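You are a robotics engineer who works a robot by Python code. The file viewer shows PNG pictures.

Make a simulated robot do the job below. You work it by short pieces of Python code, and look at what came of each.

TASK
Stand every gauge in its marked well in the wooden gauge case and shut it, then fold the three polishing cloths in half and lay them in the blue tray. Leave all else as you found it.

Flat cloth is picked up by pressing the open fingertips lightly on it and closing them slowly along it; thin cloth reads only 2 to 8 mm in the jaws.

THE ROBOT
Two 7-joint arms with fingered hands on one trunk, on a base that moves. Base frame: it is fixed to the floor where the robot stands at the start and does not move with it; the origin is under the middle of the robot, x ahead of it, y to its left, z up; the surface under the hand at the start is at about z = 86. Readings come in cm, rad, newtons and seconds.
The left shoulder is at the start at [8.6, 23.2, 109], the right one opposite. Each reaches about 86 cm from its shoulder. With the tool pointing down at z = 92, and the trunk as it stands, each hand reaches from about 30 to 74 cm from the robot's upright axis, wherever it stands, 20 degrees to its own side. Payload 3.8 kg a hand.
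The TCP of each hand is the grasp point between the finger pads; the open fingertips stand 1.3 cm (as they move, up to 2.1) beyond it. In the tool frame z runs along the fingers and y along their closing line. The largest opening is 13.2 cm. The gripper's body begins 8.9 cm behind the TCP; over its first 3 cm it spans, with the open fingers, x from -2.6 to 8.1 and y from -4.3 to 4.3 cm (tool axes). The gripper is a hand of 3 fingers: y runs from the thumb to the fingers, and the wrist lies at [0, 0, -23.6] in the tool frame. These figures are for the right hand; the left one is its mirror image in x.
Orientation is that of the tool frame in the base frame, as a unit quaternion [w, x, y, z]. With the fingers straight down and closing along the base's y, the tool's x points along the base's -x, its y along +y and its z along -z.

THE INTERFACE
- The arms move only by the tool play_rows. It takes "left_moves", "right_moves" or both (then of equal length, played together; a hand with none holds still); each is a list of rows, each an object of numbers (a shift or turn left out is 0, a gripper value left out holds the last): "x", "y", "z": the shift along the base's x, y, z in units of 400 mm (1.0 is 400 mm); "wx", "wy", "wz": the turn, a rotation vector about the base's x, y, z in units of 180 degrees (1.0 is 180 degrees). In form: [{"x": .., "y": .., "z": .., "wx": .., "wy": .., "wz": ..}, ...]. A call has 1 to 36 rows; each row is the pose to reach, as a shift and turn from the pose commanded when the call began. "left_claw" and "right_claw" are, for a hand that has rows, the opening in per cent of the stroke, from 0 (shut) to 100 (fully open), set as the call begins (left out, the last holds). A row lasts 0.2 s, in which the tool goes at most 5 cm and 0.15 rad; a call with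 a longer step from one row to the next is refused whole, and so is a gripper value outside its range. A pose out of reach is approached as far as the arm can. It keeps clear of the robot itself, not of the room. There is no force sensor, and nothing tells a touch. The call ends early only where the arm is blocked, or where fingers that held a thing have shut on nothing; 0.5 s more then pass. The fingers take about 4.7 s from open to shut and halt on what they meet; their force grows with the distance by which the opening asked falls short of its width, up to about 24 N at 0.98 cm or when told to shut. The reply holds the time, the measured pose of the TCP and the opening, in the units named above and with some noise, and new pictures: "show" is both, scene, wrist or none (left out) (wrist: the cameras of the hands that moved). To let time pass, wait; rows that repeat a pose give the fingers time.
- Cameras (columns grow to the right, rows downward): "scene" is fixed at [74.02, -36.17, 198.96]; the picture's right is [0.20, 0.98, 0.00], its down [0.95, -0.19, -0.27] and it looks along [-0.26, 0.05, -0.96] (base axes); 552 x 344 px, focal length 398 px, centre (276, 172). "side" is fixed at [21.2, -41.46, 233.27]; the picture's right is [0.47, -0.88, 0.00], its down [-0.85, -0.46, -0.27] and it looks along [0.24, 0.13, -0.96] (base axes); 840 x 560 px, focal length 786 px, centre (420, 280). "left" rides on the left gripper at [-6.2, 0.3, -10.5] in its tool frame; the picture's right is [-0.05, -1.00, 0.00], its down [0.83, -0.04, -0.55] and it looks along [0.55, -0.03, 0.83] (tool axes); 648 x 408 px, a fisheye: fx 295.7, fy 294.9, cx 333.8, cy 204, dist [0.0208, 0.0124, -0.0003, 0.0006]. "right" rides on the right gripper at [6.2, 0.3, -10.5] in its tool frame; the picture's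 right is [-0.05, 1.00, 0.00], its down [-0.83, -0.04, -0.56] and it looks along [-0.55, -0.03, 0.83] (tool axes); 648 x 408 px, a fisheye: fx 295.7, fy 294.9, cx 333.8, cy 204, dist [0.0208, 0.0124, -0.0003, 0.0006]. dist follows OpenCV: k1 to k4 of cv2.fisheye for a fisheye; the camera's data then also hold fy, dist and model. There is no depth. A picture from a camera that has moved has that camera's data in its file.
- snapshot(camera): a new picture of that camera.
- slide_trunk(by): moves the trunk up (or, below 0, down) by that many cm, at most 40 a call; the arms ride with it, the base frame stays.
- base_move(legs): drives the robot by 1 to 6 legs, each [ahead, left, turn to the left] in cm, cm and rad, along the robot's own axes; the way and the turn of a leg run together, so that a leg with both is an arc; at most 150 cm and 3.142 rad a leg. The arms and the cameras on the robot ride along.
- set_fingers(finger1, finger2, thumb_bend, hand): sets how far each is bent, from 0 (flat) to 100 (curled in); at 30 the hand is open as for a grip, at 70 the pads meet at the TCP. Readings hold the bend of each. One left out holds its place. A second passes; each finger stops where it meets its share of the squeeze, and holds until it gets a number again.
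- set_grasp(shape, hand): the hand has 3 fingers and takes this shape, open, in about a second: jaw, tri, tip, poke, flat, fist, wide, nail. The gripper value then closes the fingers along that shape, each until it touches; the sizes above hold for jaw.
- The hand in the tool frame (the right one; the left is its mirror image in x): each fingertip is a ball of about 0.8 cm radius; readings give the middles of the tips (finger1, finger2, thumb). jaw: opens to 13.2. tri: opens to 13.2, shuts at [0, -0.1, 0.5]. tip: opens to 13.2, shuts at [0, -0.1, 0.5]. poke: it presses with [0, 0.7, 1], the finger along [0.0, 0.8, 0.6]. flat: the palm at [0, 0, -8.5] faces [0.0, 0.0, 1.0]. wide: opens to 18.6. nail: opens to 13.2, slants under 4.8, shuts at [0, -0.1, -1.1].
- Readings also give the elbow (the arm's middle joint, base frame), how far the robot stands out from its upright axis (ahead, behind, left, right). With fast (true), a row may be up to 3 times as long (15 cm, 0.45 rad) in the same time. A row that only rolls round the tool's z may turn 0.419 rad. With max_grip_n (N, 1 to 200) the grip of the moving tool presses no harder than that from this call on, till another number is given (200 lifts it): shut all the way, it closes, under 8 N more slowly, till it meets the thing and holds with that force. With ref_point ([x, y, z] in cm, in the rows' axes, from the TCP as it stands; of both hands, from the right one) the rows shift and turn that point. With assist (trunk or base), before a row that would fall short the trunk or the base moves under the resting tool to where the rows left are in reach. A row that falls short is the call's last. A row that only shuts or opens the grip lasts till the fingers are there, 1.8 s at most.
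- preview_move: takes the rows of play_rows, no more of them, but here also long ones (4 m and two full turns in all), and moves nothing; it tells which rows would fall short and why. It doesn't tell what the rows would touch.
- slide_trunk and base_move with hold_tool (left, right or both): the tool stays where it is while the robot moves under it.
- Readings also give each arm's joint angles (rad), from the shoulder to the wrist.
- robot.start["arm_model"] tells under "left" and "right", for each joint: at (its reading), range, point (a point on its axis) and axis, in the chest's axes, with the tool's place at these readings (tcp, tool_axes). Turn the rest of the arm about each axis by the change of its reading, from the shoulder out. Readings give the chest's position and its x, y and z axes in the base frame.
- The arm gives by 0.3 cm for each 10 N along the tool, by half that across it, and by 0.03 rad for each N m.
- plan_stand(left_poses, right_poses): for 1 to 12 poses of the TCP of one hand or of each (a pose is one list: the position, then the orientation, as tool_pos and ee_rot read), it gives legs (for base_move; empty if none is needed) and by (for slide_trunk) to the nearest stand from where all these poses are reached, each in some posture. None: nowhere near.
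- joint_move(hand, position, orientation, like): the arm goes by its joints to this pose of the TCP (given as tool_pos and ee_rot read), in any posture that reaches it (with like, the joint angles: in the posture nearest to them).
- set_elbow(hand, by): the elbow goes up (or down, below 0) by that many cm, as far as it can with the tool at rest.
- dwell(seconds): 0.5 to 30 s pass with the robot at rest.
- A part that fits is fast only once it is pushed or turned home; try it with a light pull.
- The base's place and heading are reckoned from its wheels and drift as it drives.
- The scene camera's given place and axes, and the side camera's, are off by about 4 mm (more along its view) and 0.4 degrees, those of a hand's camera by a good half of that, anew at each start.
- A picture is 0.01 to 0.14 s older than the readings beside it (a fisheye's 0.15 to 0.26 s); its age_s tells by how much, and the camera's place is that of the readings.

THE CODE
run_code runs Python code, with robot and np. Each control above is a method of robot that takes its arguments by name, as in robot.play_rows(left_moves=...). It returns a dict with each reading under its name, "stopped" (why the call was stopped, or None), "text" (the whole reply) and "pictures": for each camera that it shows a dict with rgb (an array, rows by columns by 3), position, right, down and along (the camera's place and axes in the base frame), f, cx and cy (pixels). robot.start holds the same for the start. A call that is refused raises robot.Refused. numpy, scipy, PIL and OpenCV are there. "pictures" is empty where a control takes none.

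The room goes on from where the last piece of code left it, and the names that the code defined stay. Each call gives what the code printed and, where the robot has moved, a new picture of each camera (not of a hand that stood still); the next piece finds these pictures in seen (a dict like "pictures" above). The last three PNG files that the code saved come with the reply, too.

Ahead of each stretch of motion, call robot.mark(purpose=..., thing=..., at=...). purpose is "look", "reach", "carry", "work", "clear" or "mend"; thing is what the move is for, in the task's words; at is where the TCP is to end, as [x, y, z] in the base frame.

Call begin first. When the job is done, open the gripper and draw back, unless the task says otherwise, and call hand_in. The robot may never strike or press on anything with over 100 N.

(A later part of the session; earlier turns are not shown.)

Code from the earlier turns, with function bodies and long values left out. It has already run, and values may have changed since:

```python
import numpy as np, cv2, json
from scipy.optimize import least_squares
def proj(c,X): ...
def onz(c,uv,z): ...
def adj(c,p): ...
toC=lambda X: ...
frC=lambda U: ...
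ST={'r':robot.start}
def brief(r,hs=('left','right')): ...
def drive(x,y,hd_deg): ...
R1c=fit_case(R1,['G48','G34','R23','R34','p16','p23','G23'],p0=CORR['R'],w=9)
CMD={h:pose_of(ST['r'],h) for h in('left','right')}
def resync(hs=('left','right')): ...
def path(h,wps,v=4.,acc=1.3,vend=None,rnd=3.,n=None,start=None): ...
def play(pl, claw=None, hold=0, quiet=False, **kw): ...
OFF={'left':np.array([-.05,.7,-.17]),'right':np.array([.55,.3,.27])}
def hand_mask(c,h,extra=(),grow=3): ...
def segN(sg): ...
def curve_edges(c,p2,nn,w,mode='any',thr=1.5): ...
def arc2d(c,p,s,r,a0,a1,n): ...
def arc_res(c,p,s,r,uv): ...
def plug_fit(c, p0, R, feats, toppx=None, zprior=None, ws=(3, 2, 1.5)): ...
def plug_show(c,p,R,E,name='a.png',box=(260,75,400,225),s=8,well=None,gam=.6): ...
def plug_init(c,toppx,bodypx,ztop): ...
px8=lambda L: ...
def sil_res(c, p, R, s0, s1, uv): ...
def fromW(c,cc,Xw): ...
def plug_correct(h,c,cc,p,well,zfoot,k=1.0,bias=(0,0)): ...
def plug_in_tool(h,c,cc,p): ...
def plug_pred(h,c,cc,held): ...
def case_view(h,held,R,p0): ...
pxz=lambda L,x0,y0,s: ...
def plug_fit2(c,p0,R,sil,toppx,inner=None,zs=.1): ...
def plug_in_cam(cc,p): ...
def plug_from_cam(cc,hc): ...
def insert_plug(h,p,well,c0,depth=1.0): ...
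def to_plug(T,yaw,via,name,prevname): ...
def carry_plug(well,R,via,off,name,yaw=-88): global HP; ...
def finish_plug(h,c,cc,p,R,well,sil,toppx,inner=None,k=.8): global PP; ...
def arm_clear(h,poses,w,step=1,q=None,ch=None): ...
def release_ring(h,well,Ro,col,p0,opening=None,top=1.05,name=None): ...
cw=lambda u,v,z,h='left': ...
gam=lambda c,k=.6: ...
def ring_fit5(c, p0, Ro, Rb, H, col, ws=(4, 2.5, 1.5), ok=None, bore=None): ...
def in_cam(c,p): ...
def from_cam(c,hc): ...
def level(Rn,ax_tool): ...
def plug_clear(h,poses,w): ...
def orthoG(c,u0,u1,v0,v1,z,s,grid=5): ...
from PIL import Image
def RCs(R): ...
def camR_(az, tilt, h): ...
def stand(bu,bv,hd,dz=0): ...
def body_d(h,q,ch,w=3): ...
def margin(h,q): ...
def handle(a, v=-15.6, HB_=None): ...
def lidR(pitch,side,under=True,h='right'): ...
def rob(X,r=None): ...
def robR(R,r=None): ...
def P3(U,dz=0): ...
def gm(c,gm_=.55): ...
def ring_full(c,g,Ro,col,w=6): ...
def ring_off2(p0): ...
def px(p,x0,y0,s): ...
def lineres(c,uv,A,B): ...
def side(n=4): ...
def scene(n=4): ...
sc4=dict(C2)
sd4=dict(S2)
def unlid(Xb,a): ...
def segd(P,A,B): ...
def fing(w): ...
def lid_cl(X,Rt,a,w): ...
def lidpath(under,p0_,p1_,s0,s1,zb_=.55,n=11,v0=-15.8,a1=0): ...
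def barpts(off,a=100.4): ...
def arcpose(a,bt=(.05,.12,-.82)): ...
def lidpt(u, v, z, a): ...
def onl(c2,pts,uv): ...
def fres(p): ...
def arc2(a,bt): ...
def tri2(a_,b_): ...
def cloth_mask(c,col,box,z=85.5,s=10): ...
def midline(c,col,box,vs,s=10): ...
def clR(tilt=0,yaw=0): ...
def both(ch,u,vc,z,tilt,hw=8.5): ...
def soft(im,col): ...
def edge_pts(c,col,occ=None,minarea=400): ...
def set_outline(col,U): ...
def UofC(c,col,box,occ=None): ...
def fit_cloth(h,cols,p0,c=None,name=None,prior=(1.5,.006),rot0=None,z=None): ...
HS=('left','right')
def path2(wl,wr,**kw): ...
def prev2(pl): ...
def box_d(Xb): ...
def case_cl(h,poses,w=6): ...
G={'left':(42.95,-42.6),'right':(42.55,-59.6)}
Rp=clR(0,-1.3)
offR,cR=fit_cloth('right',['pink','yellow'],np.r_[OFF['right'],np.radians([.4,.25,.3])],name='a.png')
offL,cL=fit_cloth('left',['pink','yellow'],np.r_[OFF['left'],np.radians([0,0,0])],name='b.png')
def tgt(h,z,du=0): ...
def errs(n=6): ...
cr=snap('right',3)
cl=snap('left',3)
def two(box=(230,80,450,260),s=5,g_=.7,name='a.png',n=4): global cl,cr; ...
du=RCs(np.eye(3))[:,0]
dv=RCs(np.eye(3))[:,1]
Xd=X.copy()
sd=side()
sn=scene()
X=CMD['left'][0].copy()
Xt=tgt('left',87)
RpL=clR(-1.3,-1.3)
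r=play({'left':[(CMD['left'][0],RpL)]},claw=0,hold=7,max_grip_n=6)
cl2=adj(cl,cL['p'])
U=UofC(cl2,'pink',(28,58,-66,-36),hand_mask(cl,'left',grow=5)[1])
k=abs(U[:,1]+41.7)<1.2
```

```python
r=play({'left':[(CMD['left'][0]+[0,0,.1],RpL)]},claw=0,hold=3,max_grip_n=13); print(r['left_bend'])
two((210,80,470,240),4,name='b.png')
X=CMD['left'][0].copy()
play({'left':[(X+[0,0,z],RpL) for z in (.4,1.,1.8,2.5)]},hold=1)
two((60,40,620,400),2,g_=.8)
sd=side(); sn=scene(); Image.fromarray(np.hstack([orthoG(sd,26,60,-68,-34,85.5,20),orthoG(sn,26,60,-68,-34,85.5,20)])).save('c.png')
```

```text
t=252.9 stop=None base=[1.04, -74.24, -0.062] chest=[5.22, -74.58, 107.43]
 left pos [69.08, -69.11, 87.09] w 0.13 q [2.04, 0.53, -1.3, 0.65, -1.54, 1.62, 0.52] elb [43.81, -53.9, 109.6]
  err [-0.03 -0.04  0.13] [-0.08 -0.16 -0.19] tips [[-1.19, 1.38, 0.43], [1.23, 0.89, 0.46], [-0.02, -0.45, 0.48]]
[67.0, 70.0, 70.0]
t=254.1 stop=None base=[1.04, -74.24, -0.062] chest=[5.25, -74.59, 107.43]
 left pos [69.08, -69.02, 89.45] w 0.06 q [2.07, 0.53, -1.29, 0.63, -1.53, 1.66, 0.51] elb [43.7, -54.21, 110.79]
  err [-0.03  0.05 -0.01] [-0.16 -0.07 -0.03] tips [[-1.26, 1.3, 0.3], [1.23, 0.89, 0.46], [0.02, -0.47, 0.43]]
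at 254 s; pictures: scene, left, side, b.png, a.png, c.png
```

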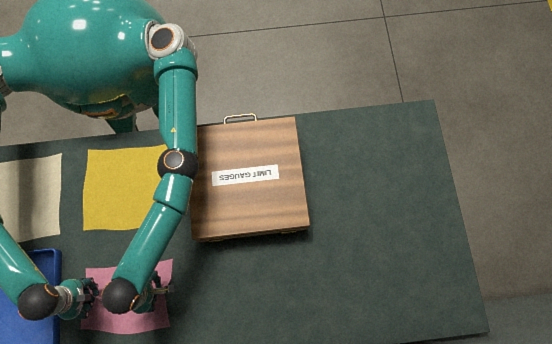

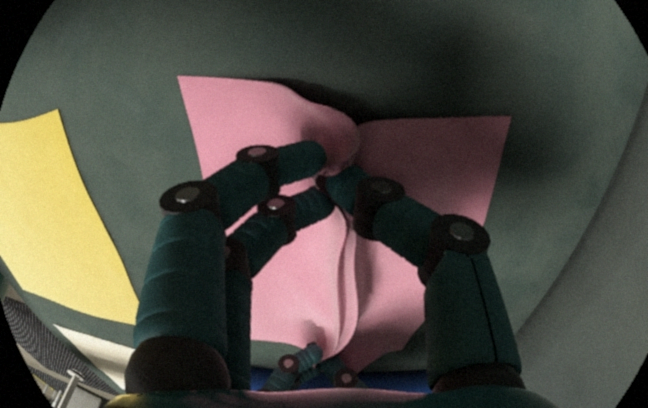

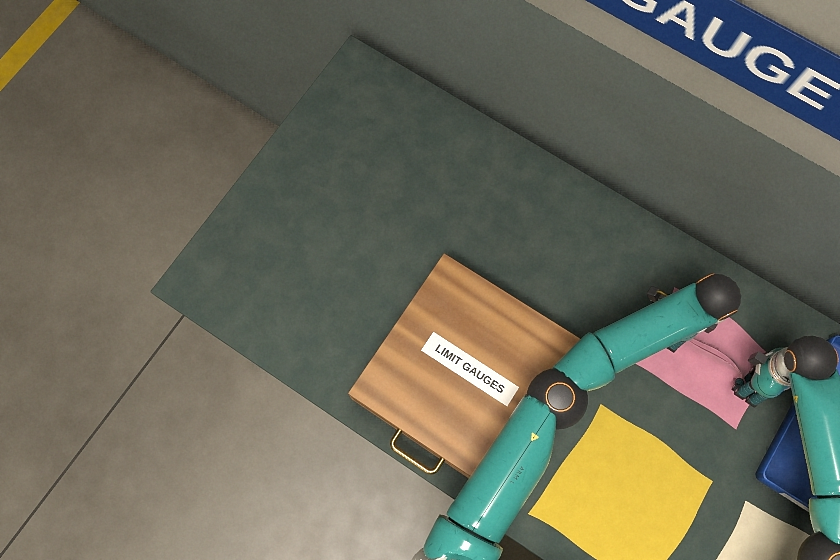

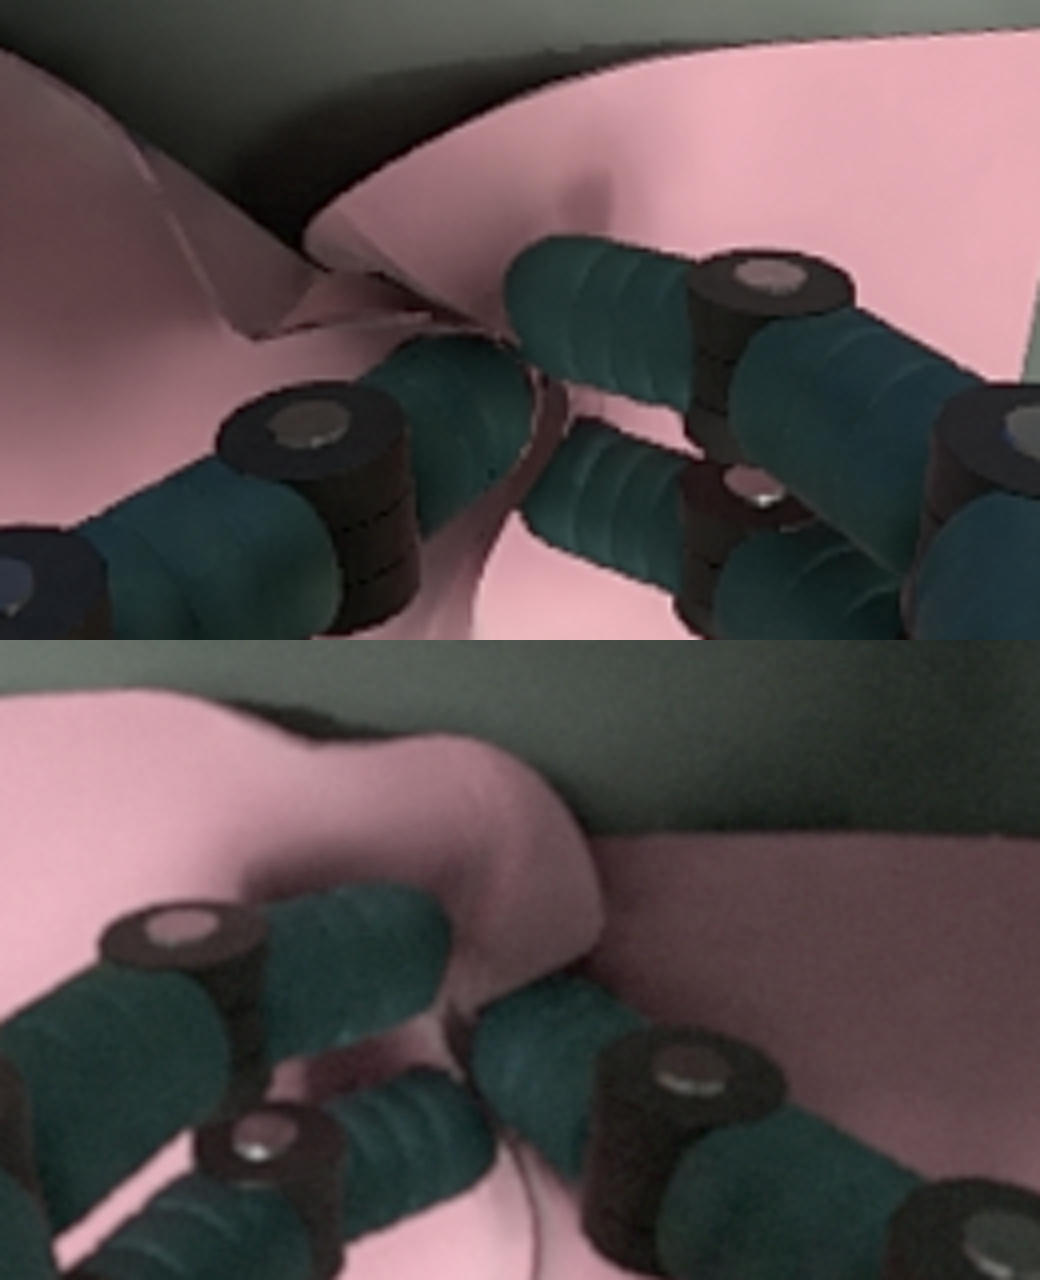

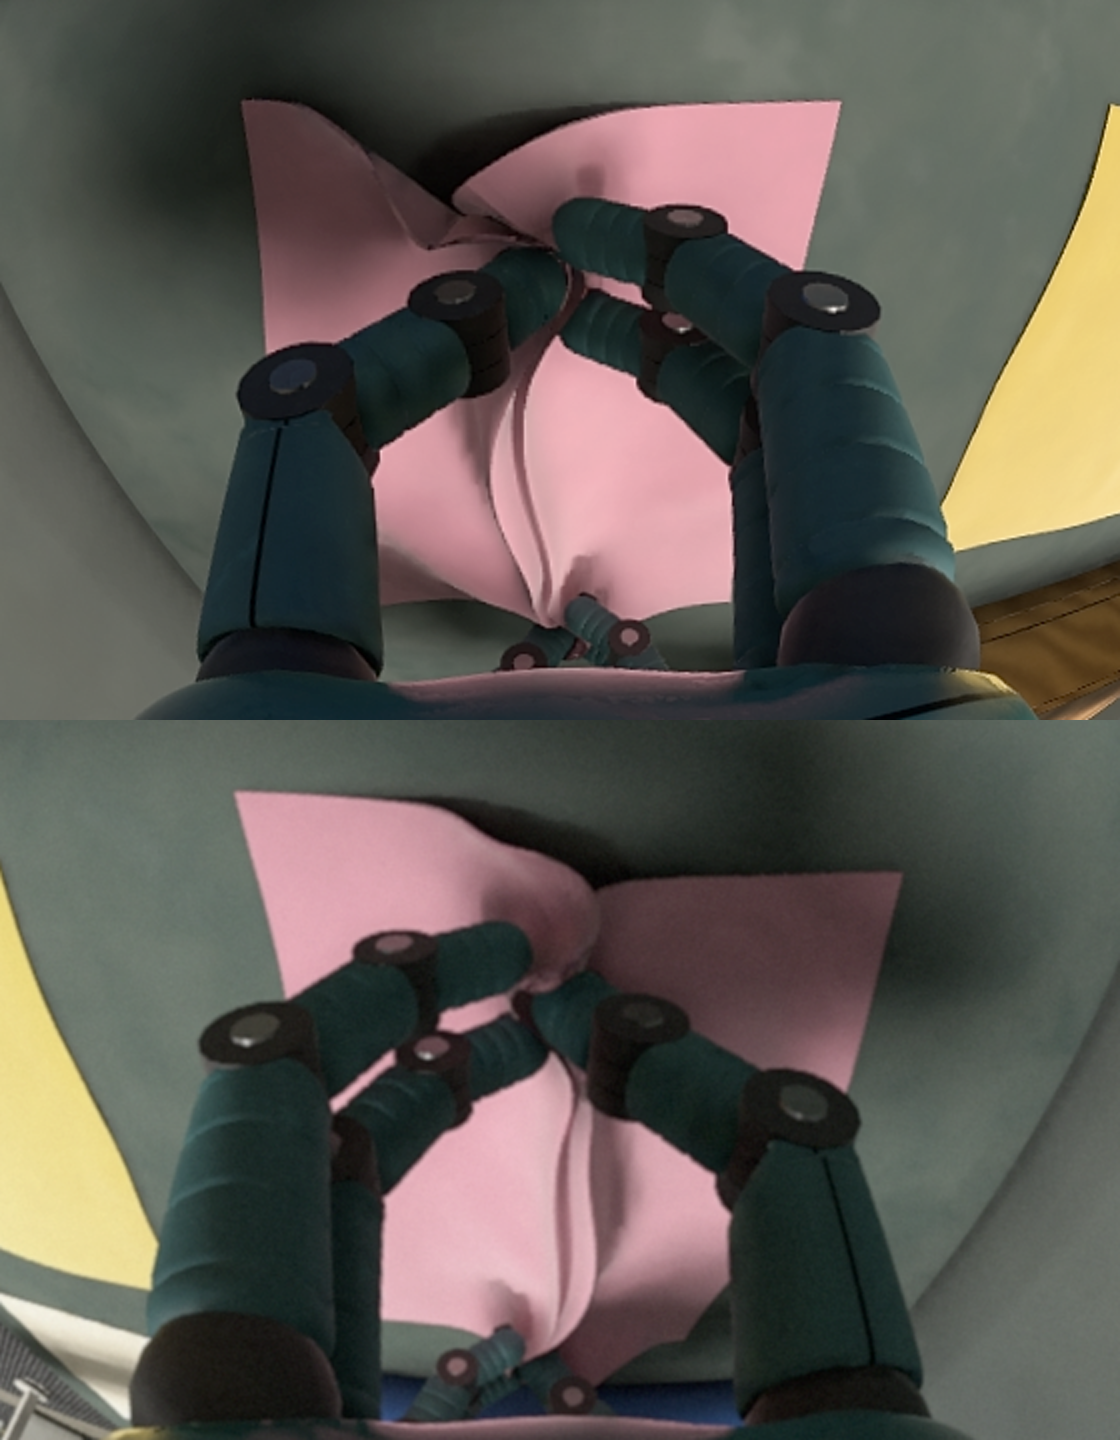

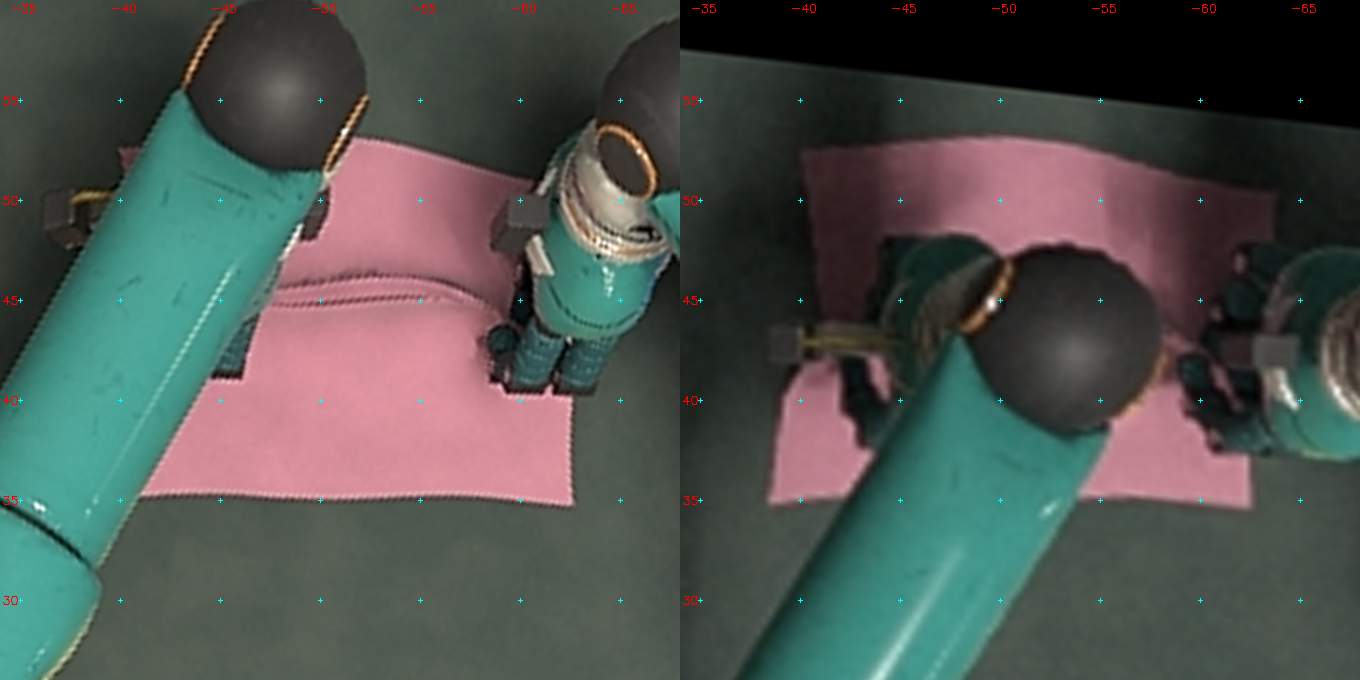

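```python
def hp(u,vc,z,tilt,hw=8.6,dz=None,duu=None):
    return {h:(cw(u+(duu or {}).get(h,0),vc+sg*hw,z+(dz or {}).get(h,0),h),clR(tilt)) for h,sg in (('left',1),('right',-1))}
def paths(ws,**kw): return path2([w['left'] for w in ws],[w['right'] for w in ws],**kw)
for h in HS: print(toC(CMD[h][0]+OFF[h]))
ws=[hp(42.9,-51.2,93,4,8.5),hp(42.7,-51.2,98,15,8.6),hp(42.5,-51.2,102,28,8.6)]
pl=paths(ws,v=1.6,acc=.4); print(len(pl['left']),prev2(pl))
robot.mark(purpose='work',thing='pink polishing cloth',at=[float(a) for a in pl['right'][-1][0]])
play(pl,hold=2)
two((60,0,620,400),2,g_=.8)
sd=side(); sn=scene(); Image.fromarray(np.hstack([orthoG(sd,26,66,-70,-34,92,18),orthoG(sn,26,66,-70,-34,92,18)])).save('c.png')
```

```text
[ 43.02 -42.8   89.5 ]
[ 42.65 -59.6   89.58]
13 every row is in reach
left 
t=257.3 stop=None base=[1.04, -74.24, -0.062] chest=[5.25, -74.58, 107.43]
 left pos [68.57, -68.87, 101.87] w 0.06 q [2.17, 0.9, -1.25, 1.42, -1.76, 1.49, 0.99] elb [41.7, -43.31, 116.69]
 right pos [66.72, -86.0, 102.1] w 0.54 q [2.3, 0.86, -1.43, 1.4, -1.67, 1.42, 1.09] elb [37.11, -108.21, 119.61]
  err [-0.03 -0.04 -0.09] [-0.07  0.32 -0.2 ] tips [[-1.19, 1.17, 0.29], [1.23, 0.89, 0.46], [0.02, -0.47, 0.43]]
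  err [ 0.03 -0.03  0.03] [-0.08  0.09  0.14] tips [[1.14, 0.72, 0.25], [-1.23, 0.92, 0.4], [-0.07, -0.62, 0.18]]
at 259 s; pictures: scene, right, left, side, a.png, c.png
```

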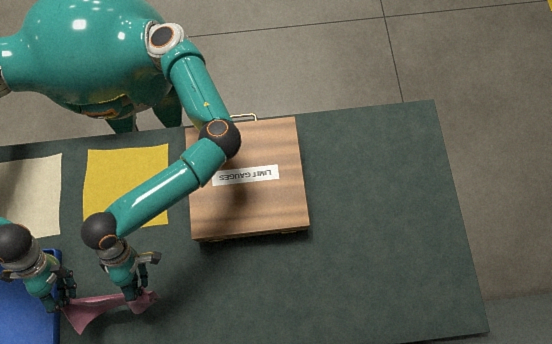

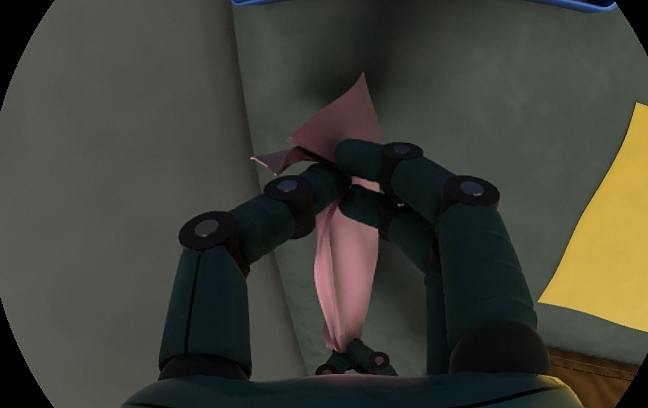

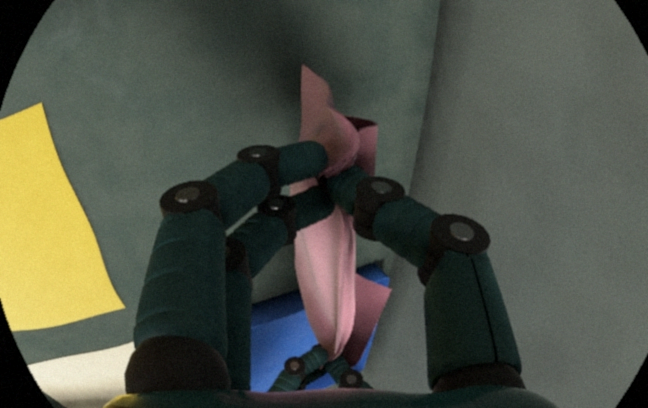

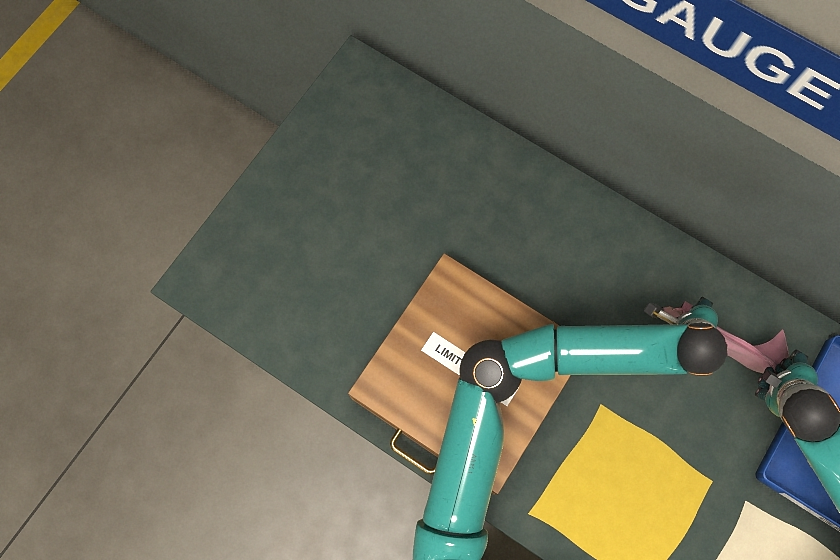

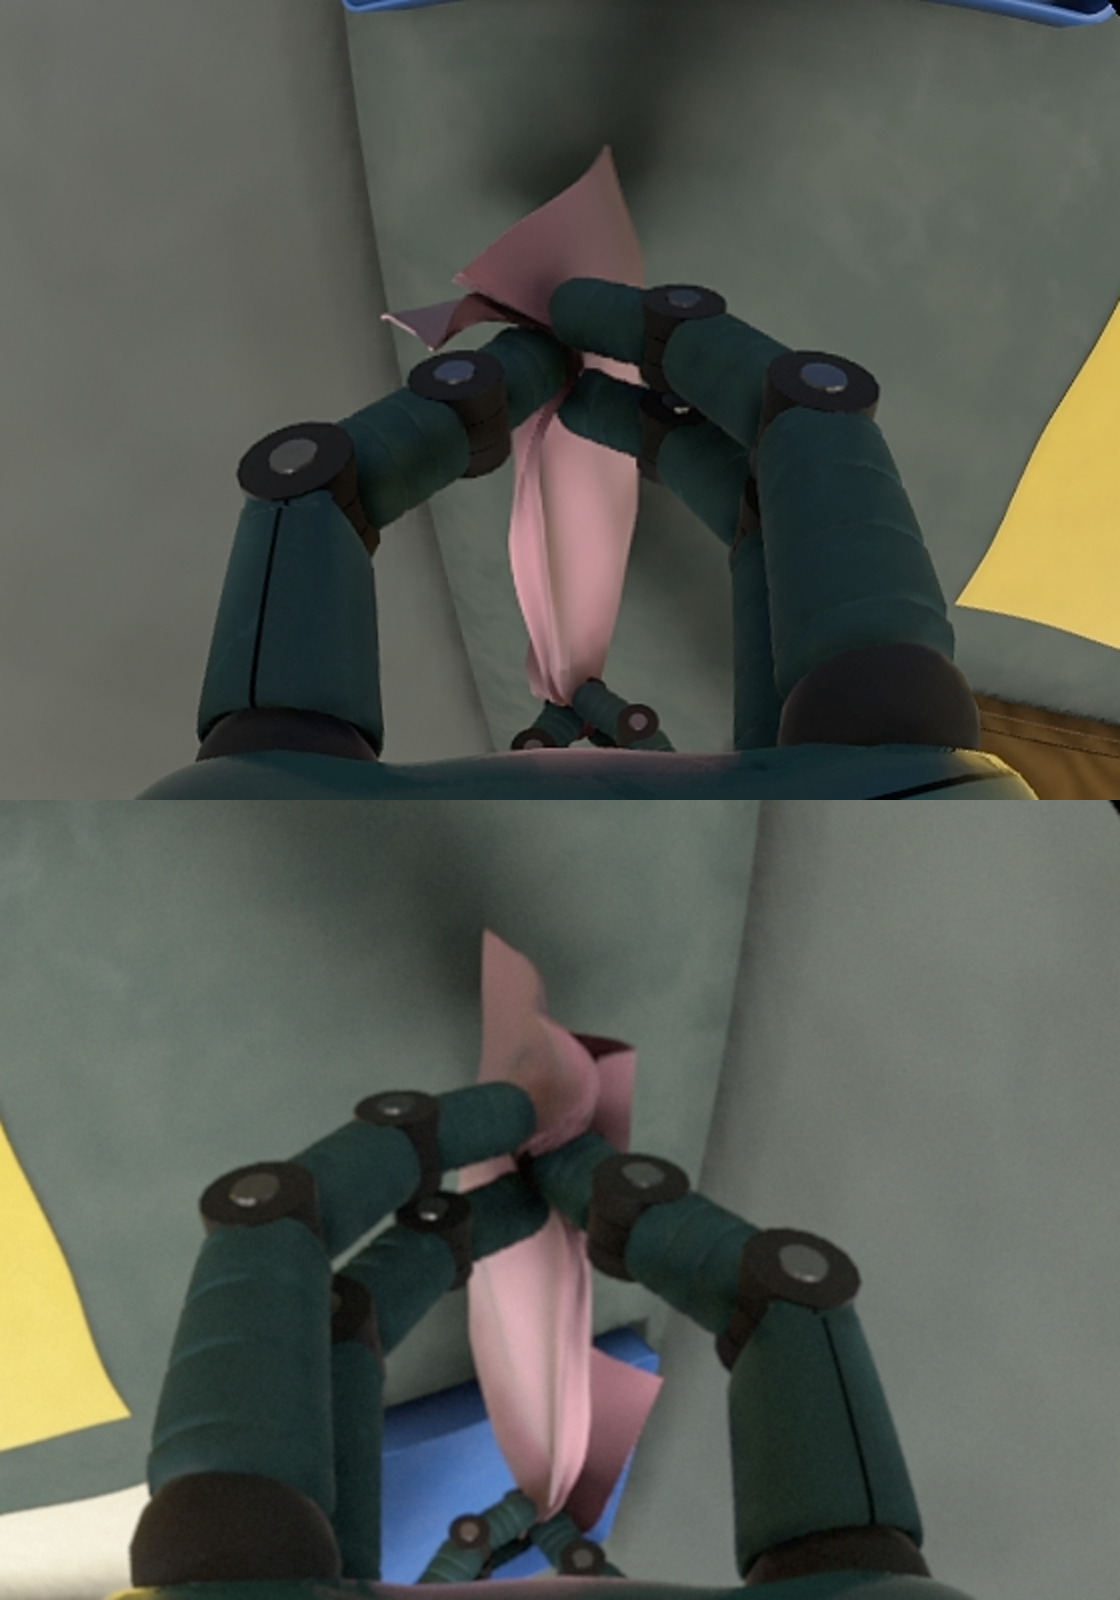

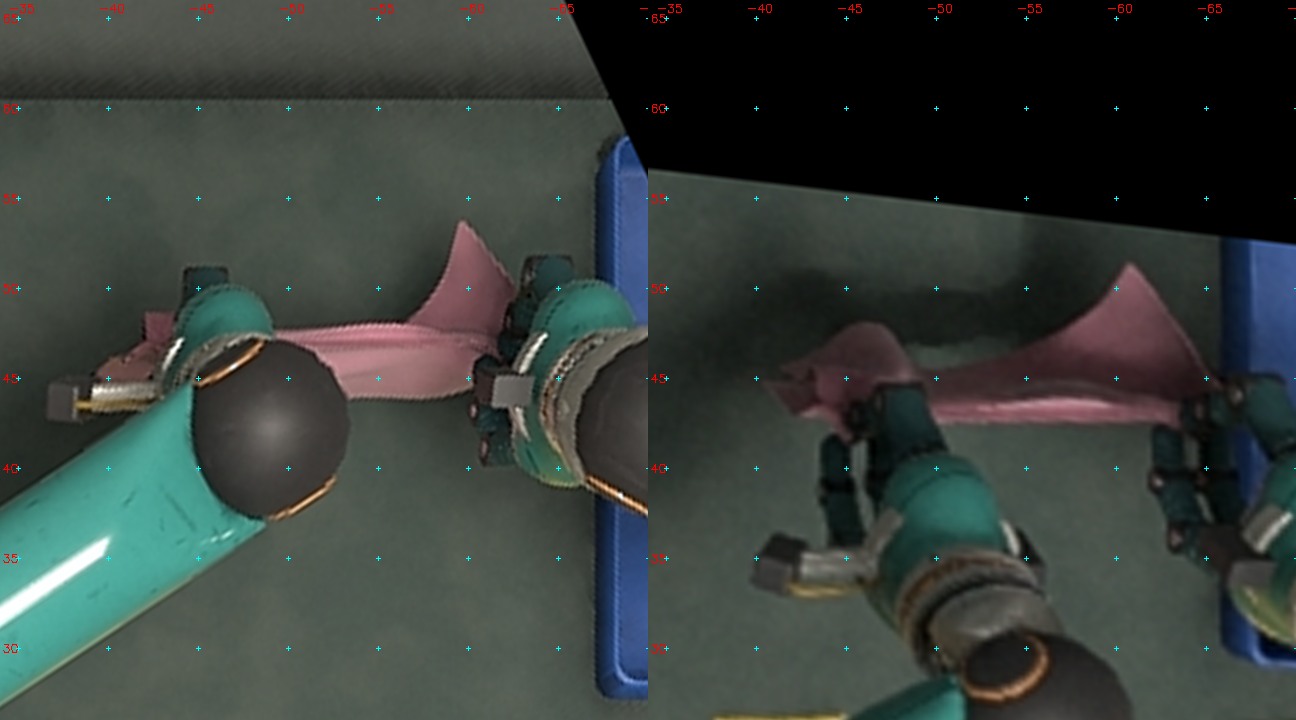

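```python
cr2=adj(cr,np.r_[OFF['right']+[.07,-.1,0],cR['p'][3:]]); cl2=adj(cl,np.r_[OFF['left']+[-.09,.08,-.04],cL['p'][3:]])
def orth2px(c,x,y,u1,v1,s,z): return proj(c,frC([u1-y/s,v1-x/s,z]))[0]
def triN(*obs):
    q=least_squares(lambda X:np.concatenate([proj(c_,X)[0]-np.array(uv) for c_,uv in obs]),frC([43,-55,92])); return np.round(toC(q.x),1),np.round(q.fun,1)
print('far right',triN((cr2,(251,158.5)),(cl2,(391,289)),(sd,orth2px(sd,463,220,66,-34,18,92)),(sn,orth2px(sn,1130-648,262,66,-34,18,92))))
for z in (89,90,91,92): print(z,toC(onz(cr2,(363.5,72),z)),toC(onz(cl2,(302.5,64),z)))
a=cv2.resize(sd['rgb'][270:400,630:830],None,fx=6,fy=6,interpolation=cv2.INTER_CUBIC); b=cv2.resize(sn['rgb'][265:344,40:180],None,fx=8.572,fy=8.572,interpolation=cv2.INTER_CUBIC)[:,:1200]
Image.fromarray(np.vstack([a,b])).save('a.png')
```

```text
far right (array([ 51.2, -57.9,  98.2]), array([-1.9,  0.5, -3.6, -0.3, -0.1, -1.2, -0.1,  0.9]))
89 [ 46.62 -62.3   89.  ] [ 46.52 -39.37  89.  ]
90 [ 46.2  -62.47  90.  ] [ 46.1  -39.23  90.  ]
91 [ 45.79 -62.64  91.  ] [ 45.68 -39.09  91.  ]
92 [ 45.38 -62.81  92.  ] [ 45.26 -38.95  92.  ]
at 259 s; pictures: a.png
```

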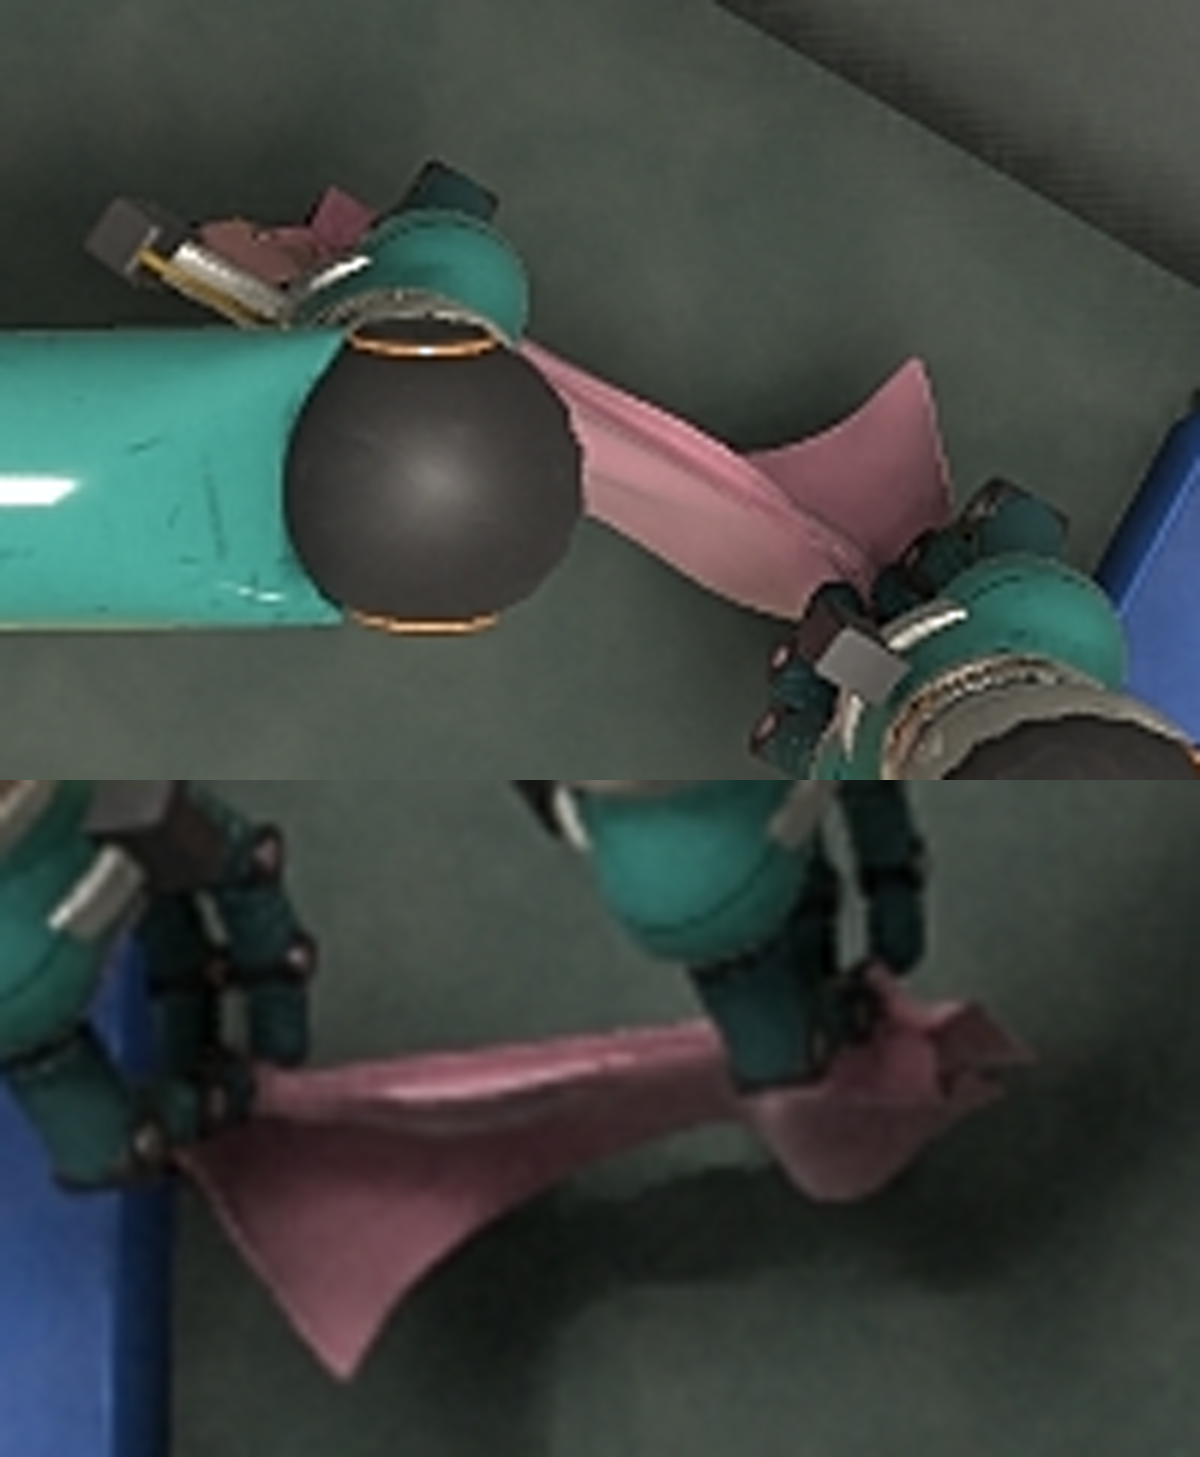

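```python
bx,by,bh=ST['r']['robot x, y, heading']; b=np.array([bx,by,0])-dv*31.5
print(toC(np.array([bx,by,0])+[1.5,.7,0])); leg=drive(b[0],b[1],np.degrees(bh)); print(leg)
robot.mark(purpose='carry',thing='pink polishing cloth',at=[float(a) for a in cw(43,-94.5,88,'right')])
r=robot.base_move(legs=[leg]); 
CM0={h:(CMD[h][0].copy(),CMD[h][1].copy()) for h in HS}; ST['r']=r; resync(); brief(r)
two((0,0,648,408),2,g_=.8)
```

```text
[-24.32 -53.97   0.  ]
[-0.7050649923147262, -31.49210827106709, 0.0]
t=262.6 stop=None base=[-1.44, -107.06, -0.07] chest=[2.37, -107.29, 107.43]
 left pos [65.7, -101.65, 101.9] w 0.06 q [2.17, 0.91, -1.25, 1.43, -1.76, 1.48, 0.99] elb [38.9, -75.9, 116.61]
 right pos [63.79, -118.79, 102.08] w 0.54 q [2.3, 0.86, -1.43, 1.4, -1.67, 1.42, 1.09] elb [34.11, -140.91, 119.6]
at 263 s; pictures: scene, right, left, side, a.png
```

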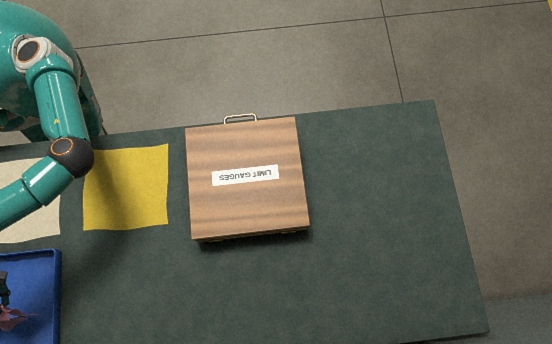

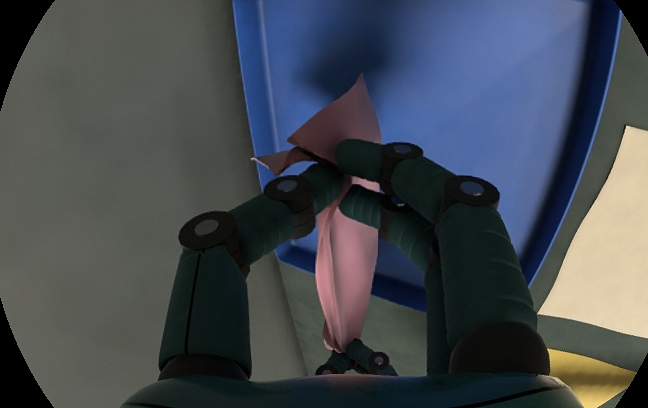

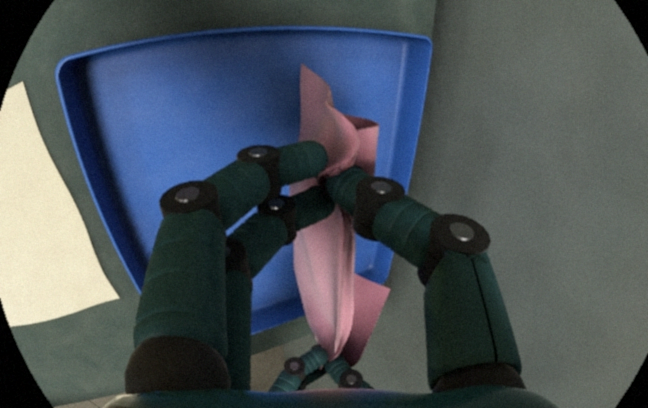

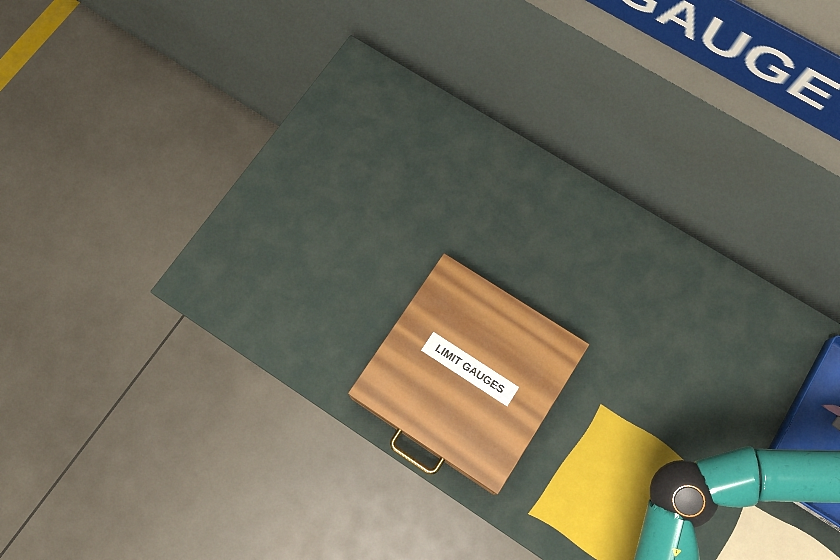

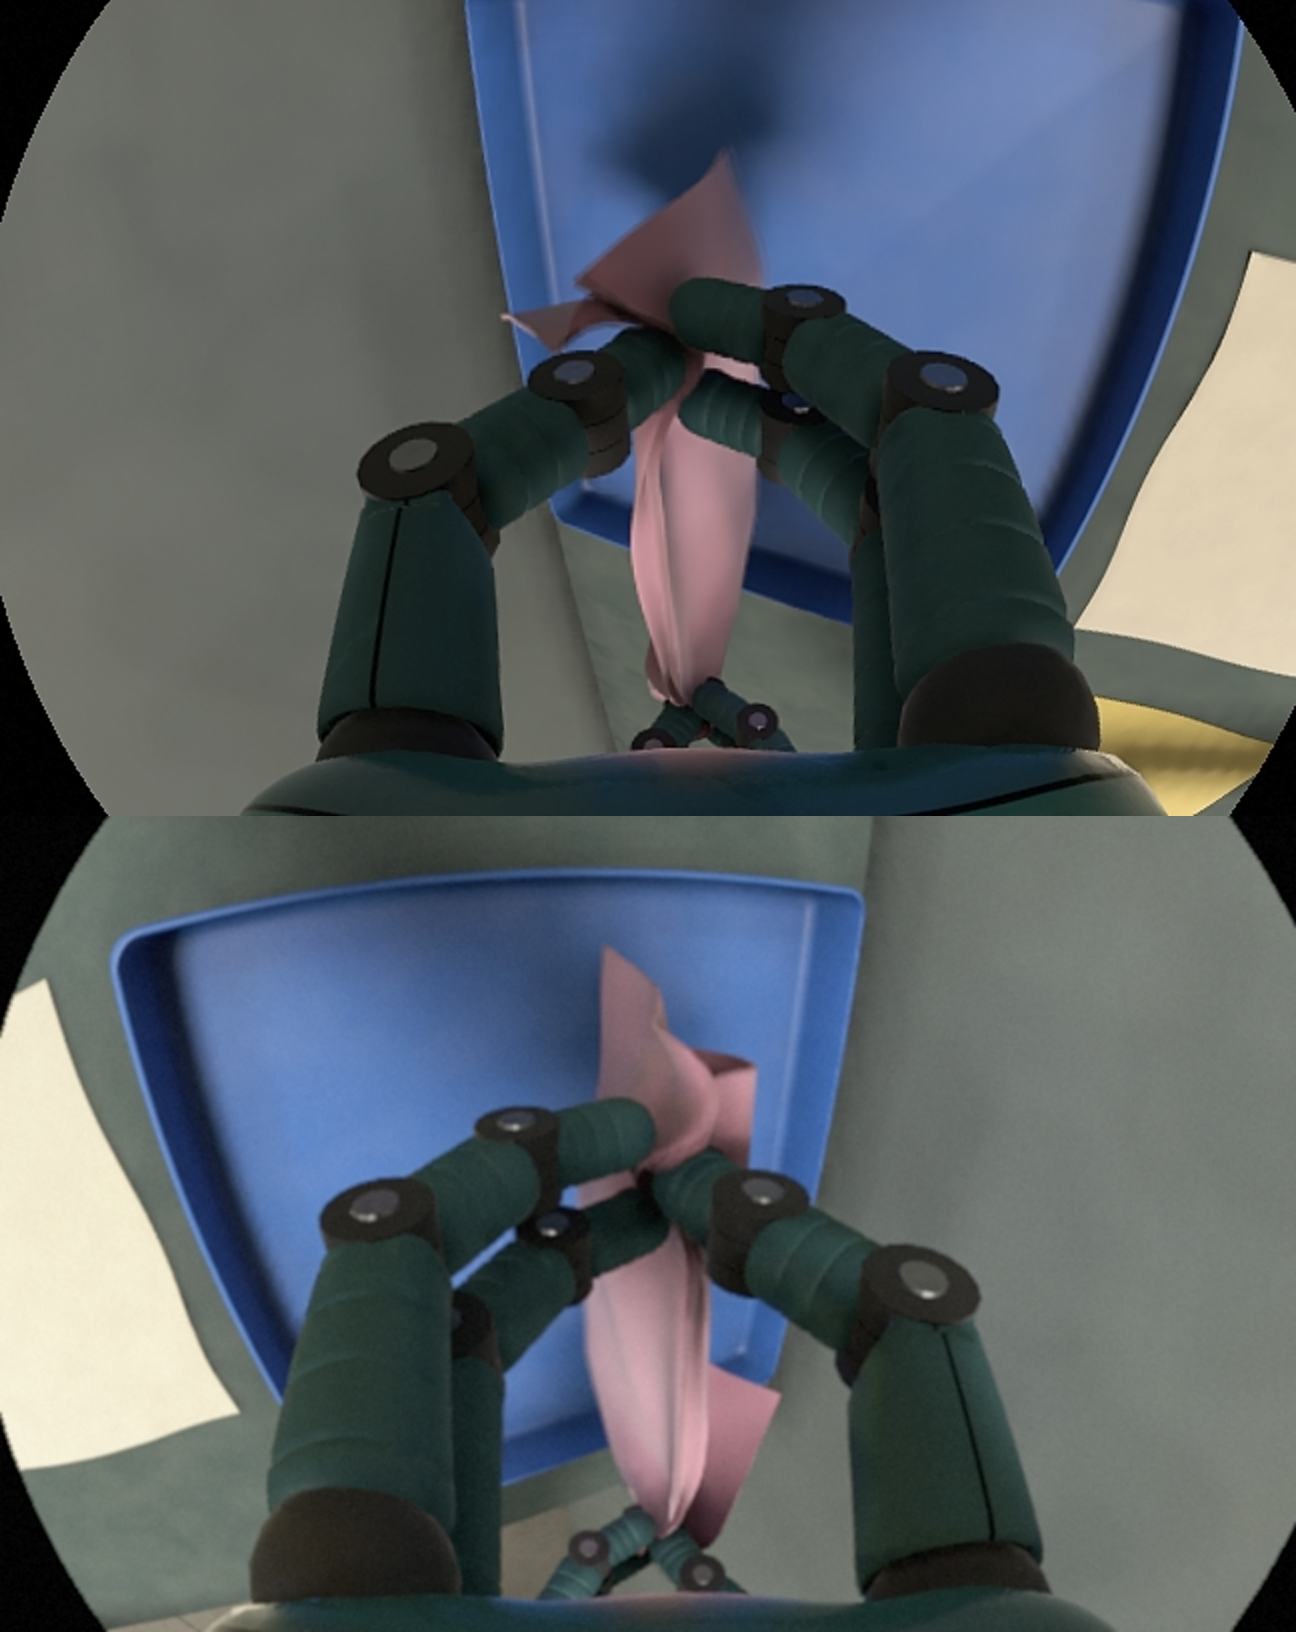

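```python
Mocc=lambda uv:(np.hypot(uv[:,0]-333.8,uv[:,1]-204)>345)|((uv[:,0]>128)&(uv[:,1]>225))
U1=UofC(R1c,'cream',(-2,27,-97,-67.5),Mocc); U2=np.r_[UofC(sd4,'cream',(-2,27,-86,-67.5)),UofC(sc4,'cream',(-2,27,-86,-67.5))]
import matplotlib; 
```

```text
Traceback (most recent call last):
  File "code136", line 4, in <module>
    import matplotlib;
    ^^^^^^^^^^^^^^^^^
ModuleNotFoundError: No module named 'matplotlib'
at 263 s; pictures: none, as the robot has not moved
```

```python
im=orthoG(R1c,-4,30,-100,-66,85.5,24)
for U,col in((U1,(255,0,0)),(U2,(0,0,255))):
    for u,v in U: cv2.circle(im,(int((-66-v)*24),int((30-u)*24)),1,col,-1)
Image.fromarray(im).save('a.png')
set_outline('cream',np.r_[U1,U2])
offR,cR=fit_cloth('right',['cream'],np.r_[OFF['right']+[.07,-.1,0],cR['p'][3:]],c=cr,name='b.png',prior=(.7,.003))
offL,cL=fit_cloth('left',['cream'],np.r_[OFF['left']+[-.09,.08,-.04],cL['p'][3:]],c=cl,name='c.png',prior=(.7,.003))
```

```text
right fit [2.43 0.54 0.19] [0.55 0.21 0.3 ] n [61] rms 0.36 off [2.36 0.65 0.22] TCP uvz [ 42.83 -93.04 102.3 ]
left fit [ 1.26  0.97 -0.25] [-0.4  -0.56 -0.05] n [76] rms 0.20 off [ 1.34  0.91 -0.15] TCP uvz [ 42.24 -75.64 101.75]
at 263 s; pictures: a.png, b.png, c.png
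```

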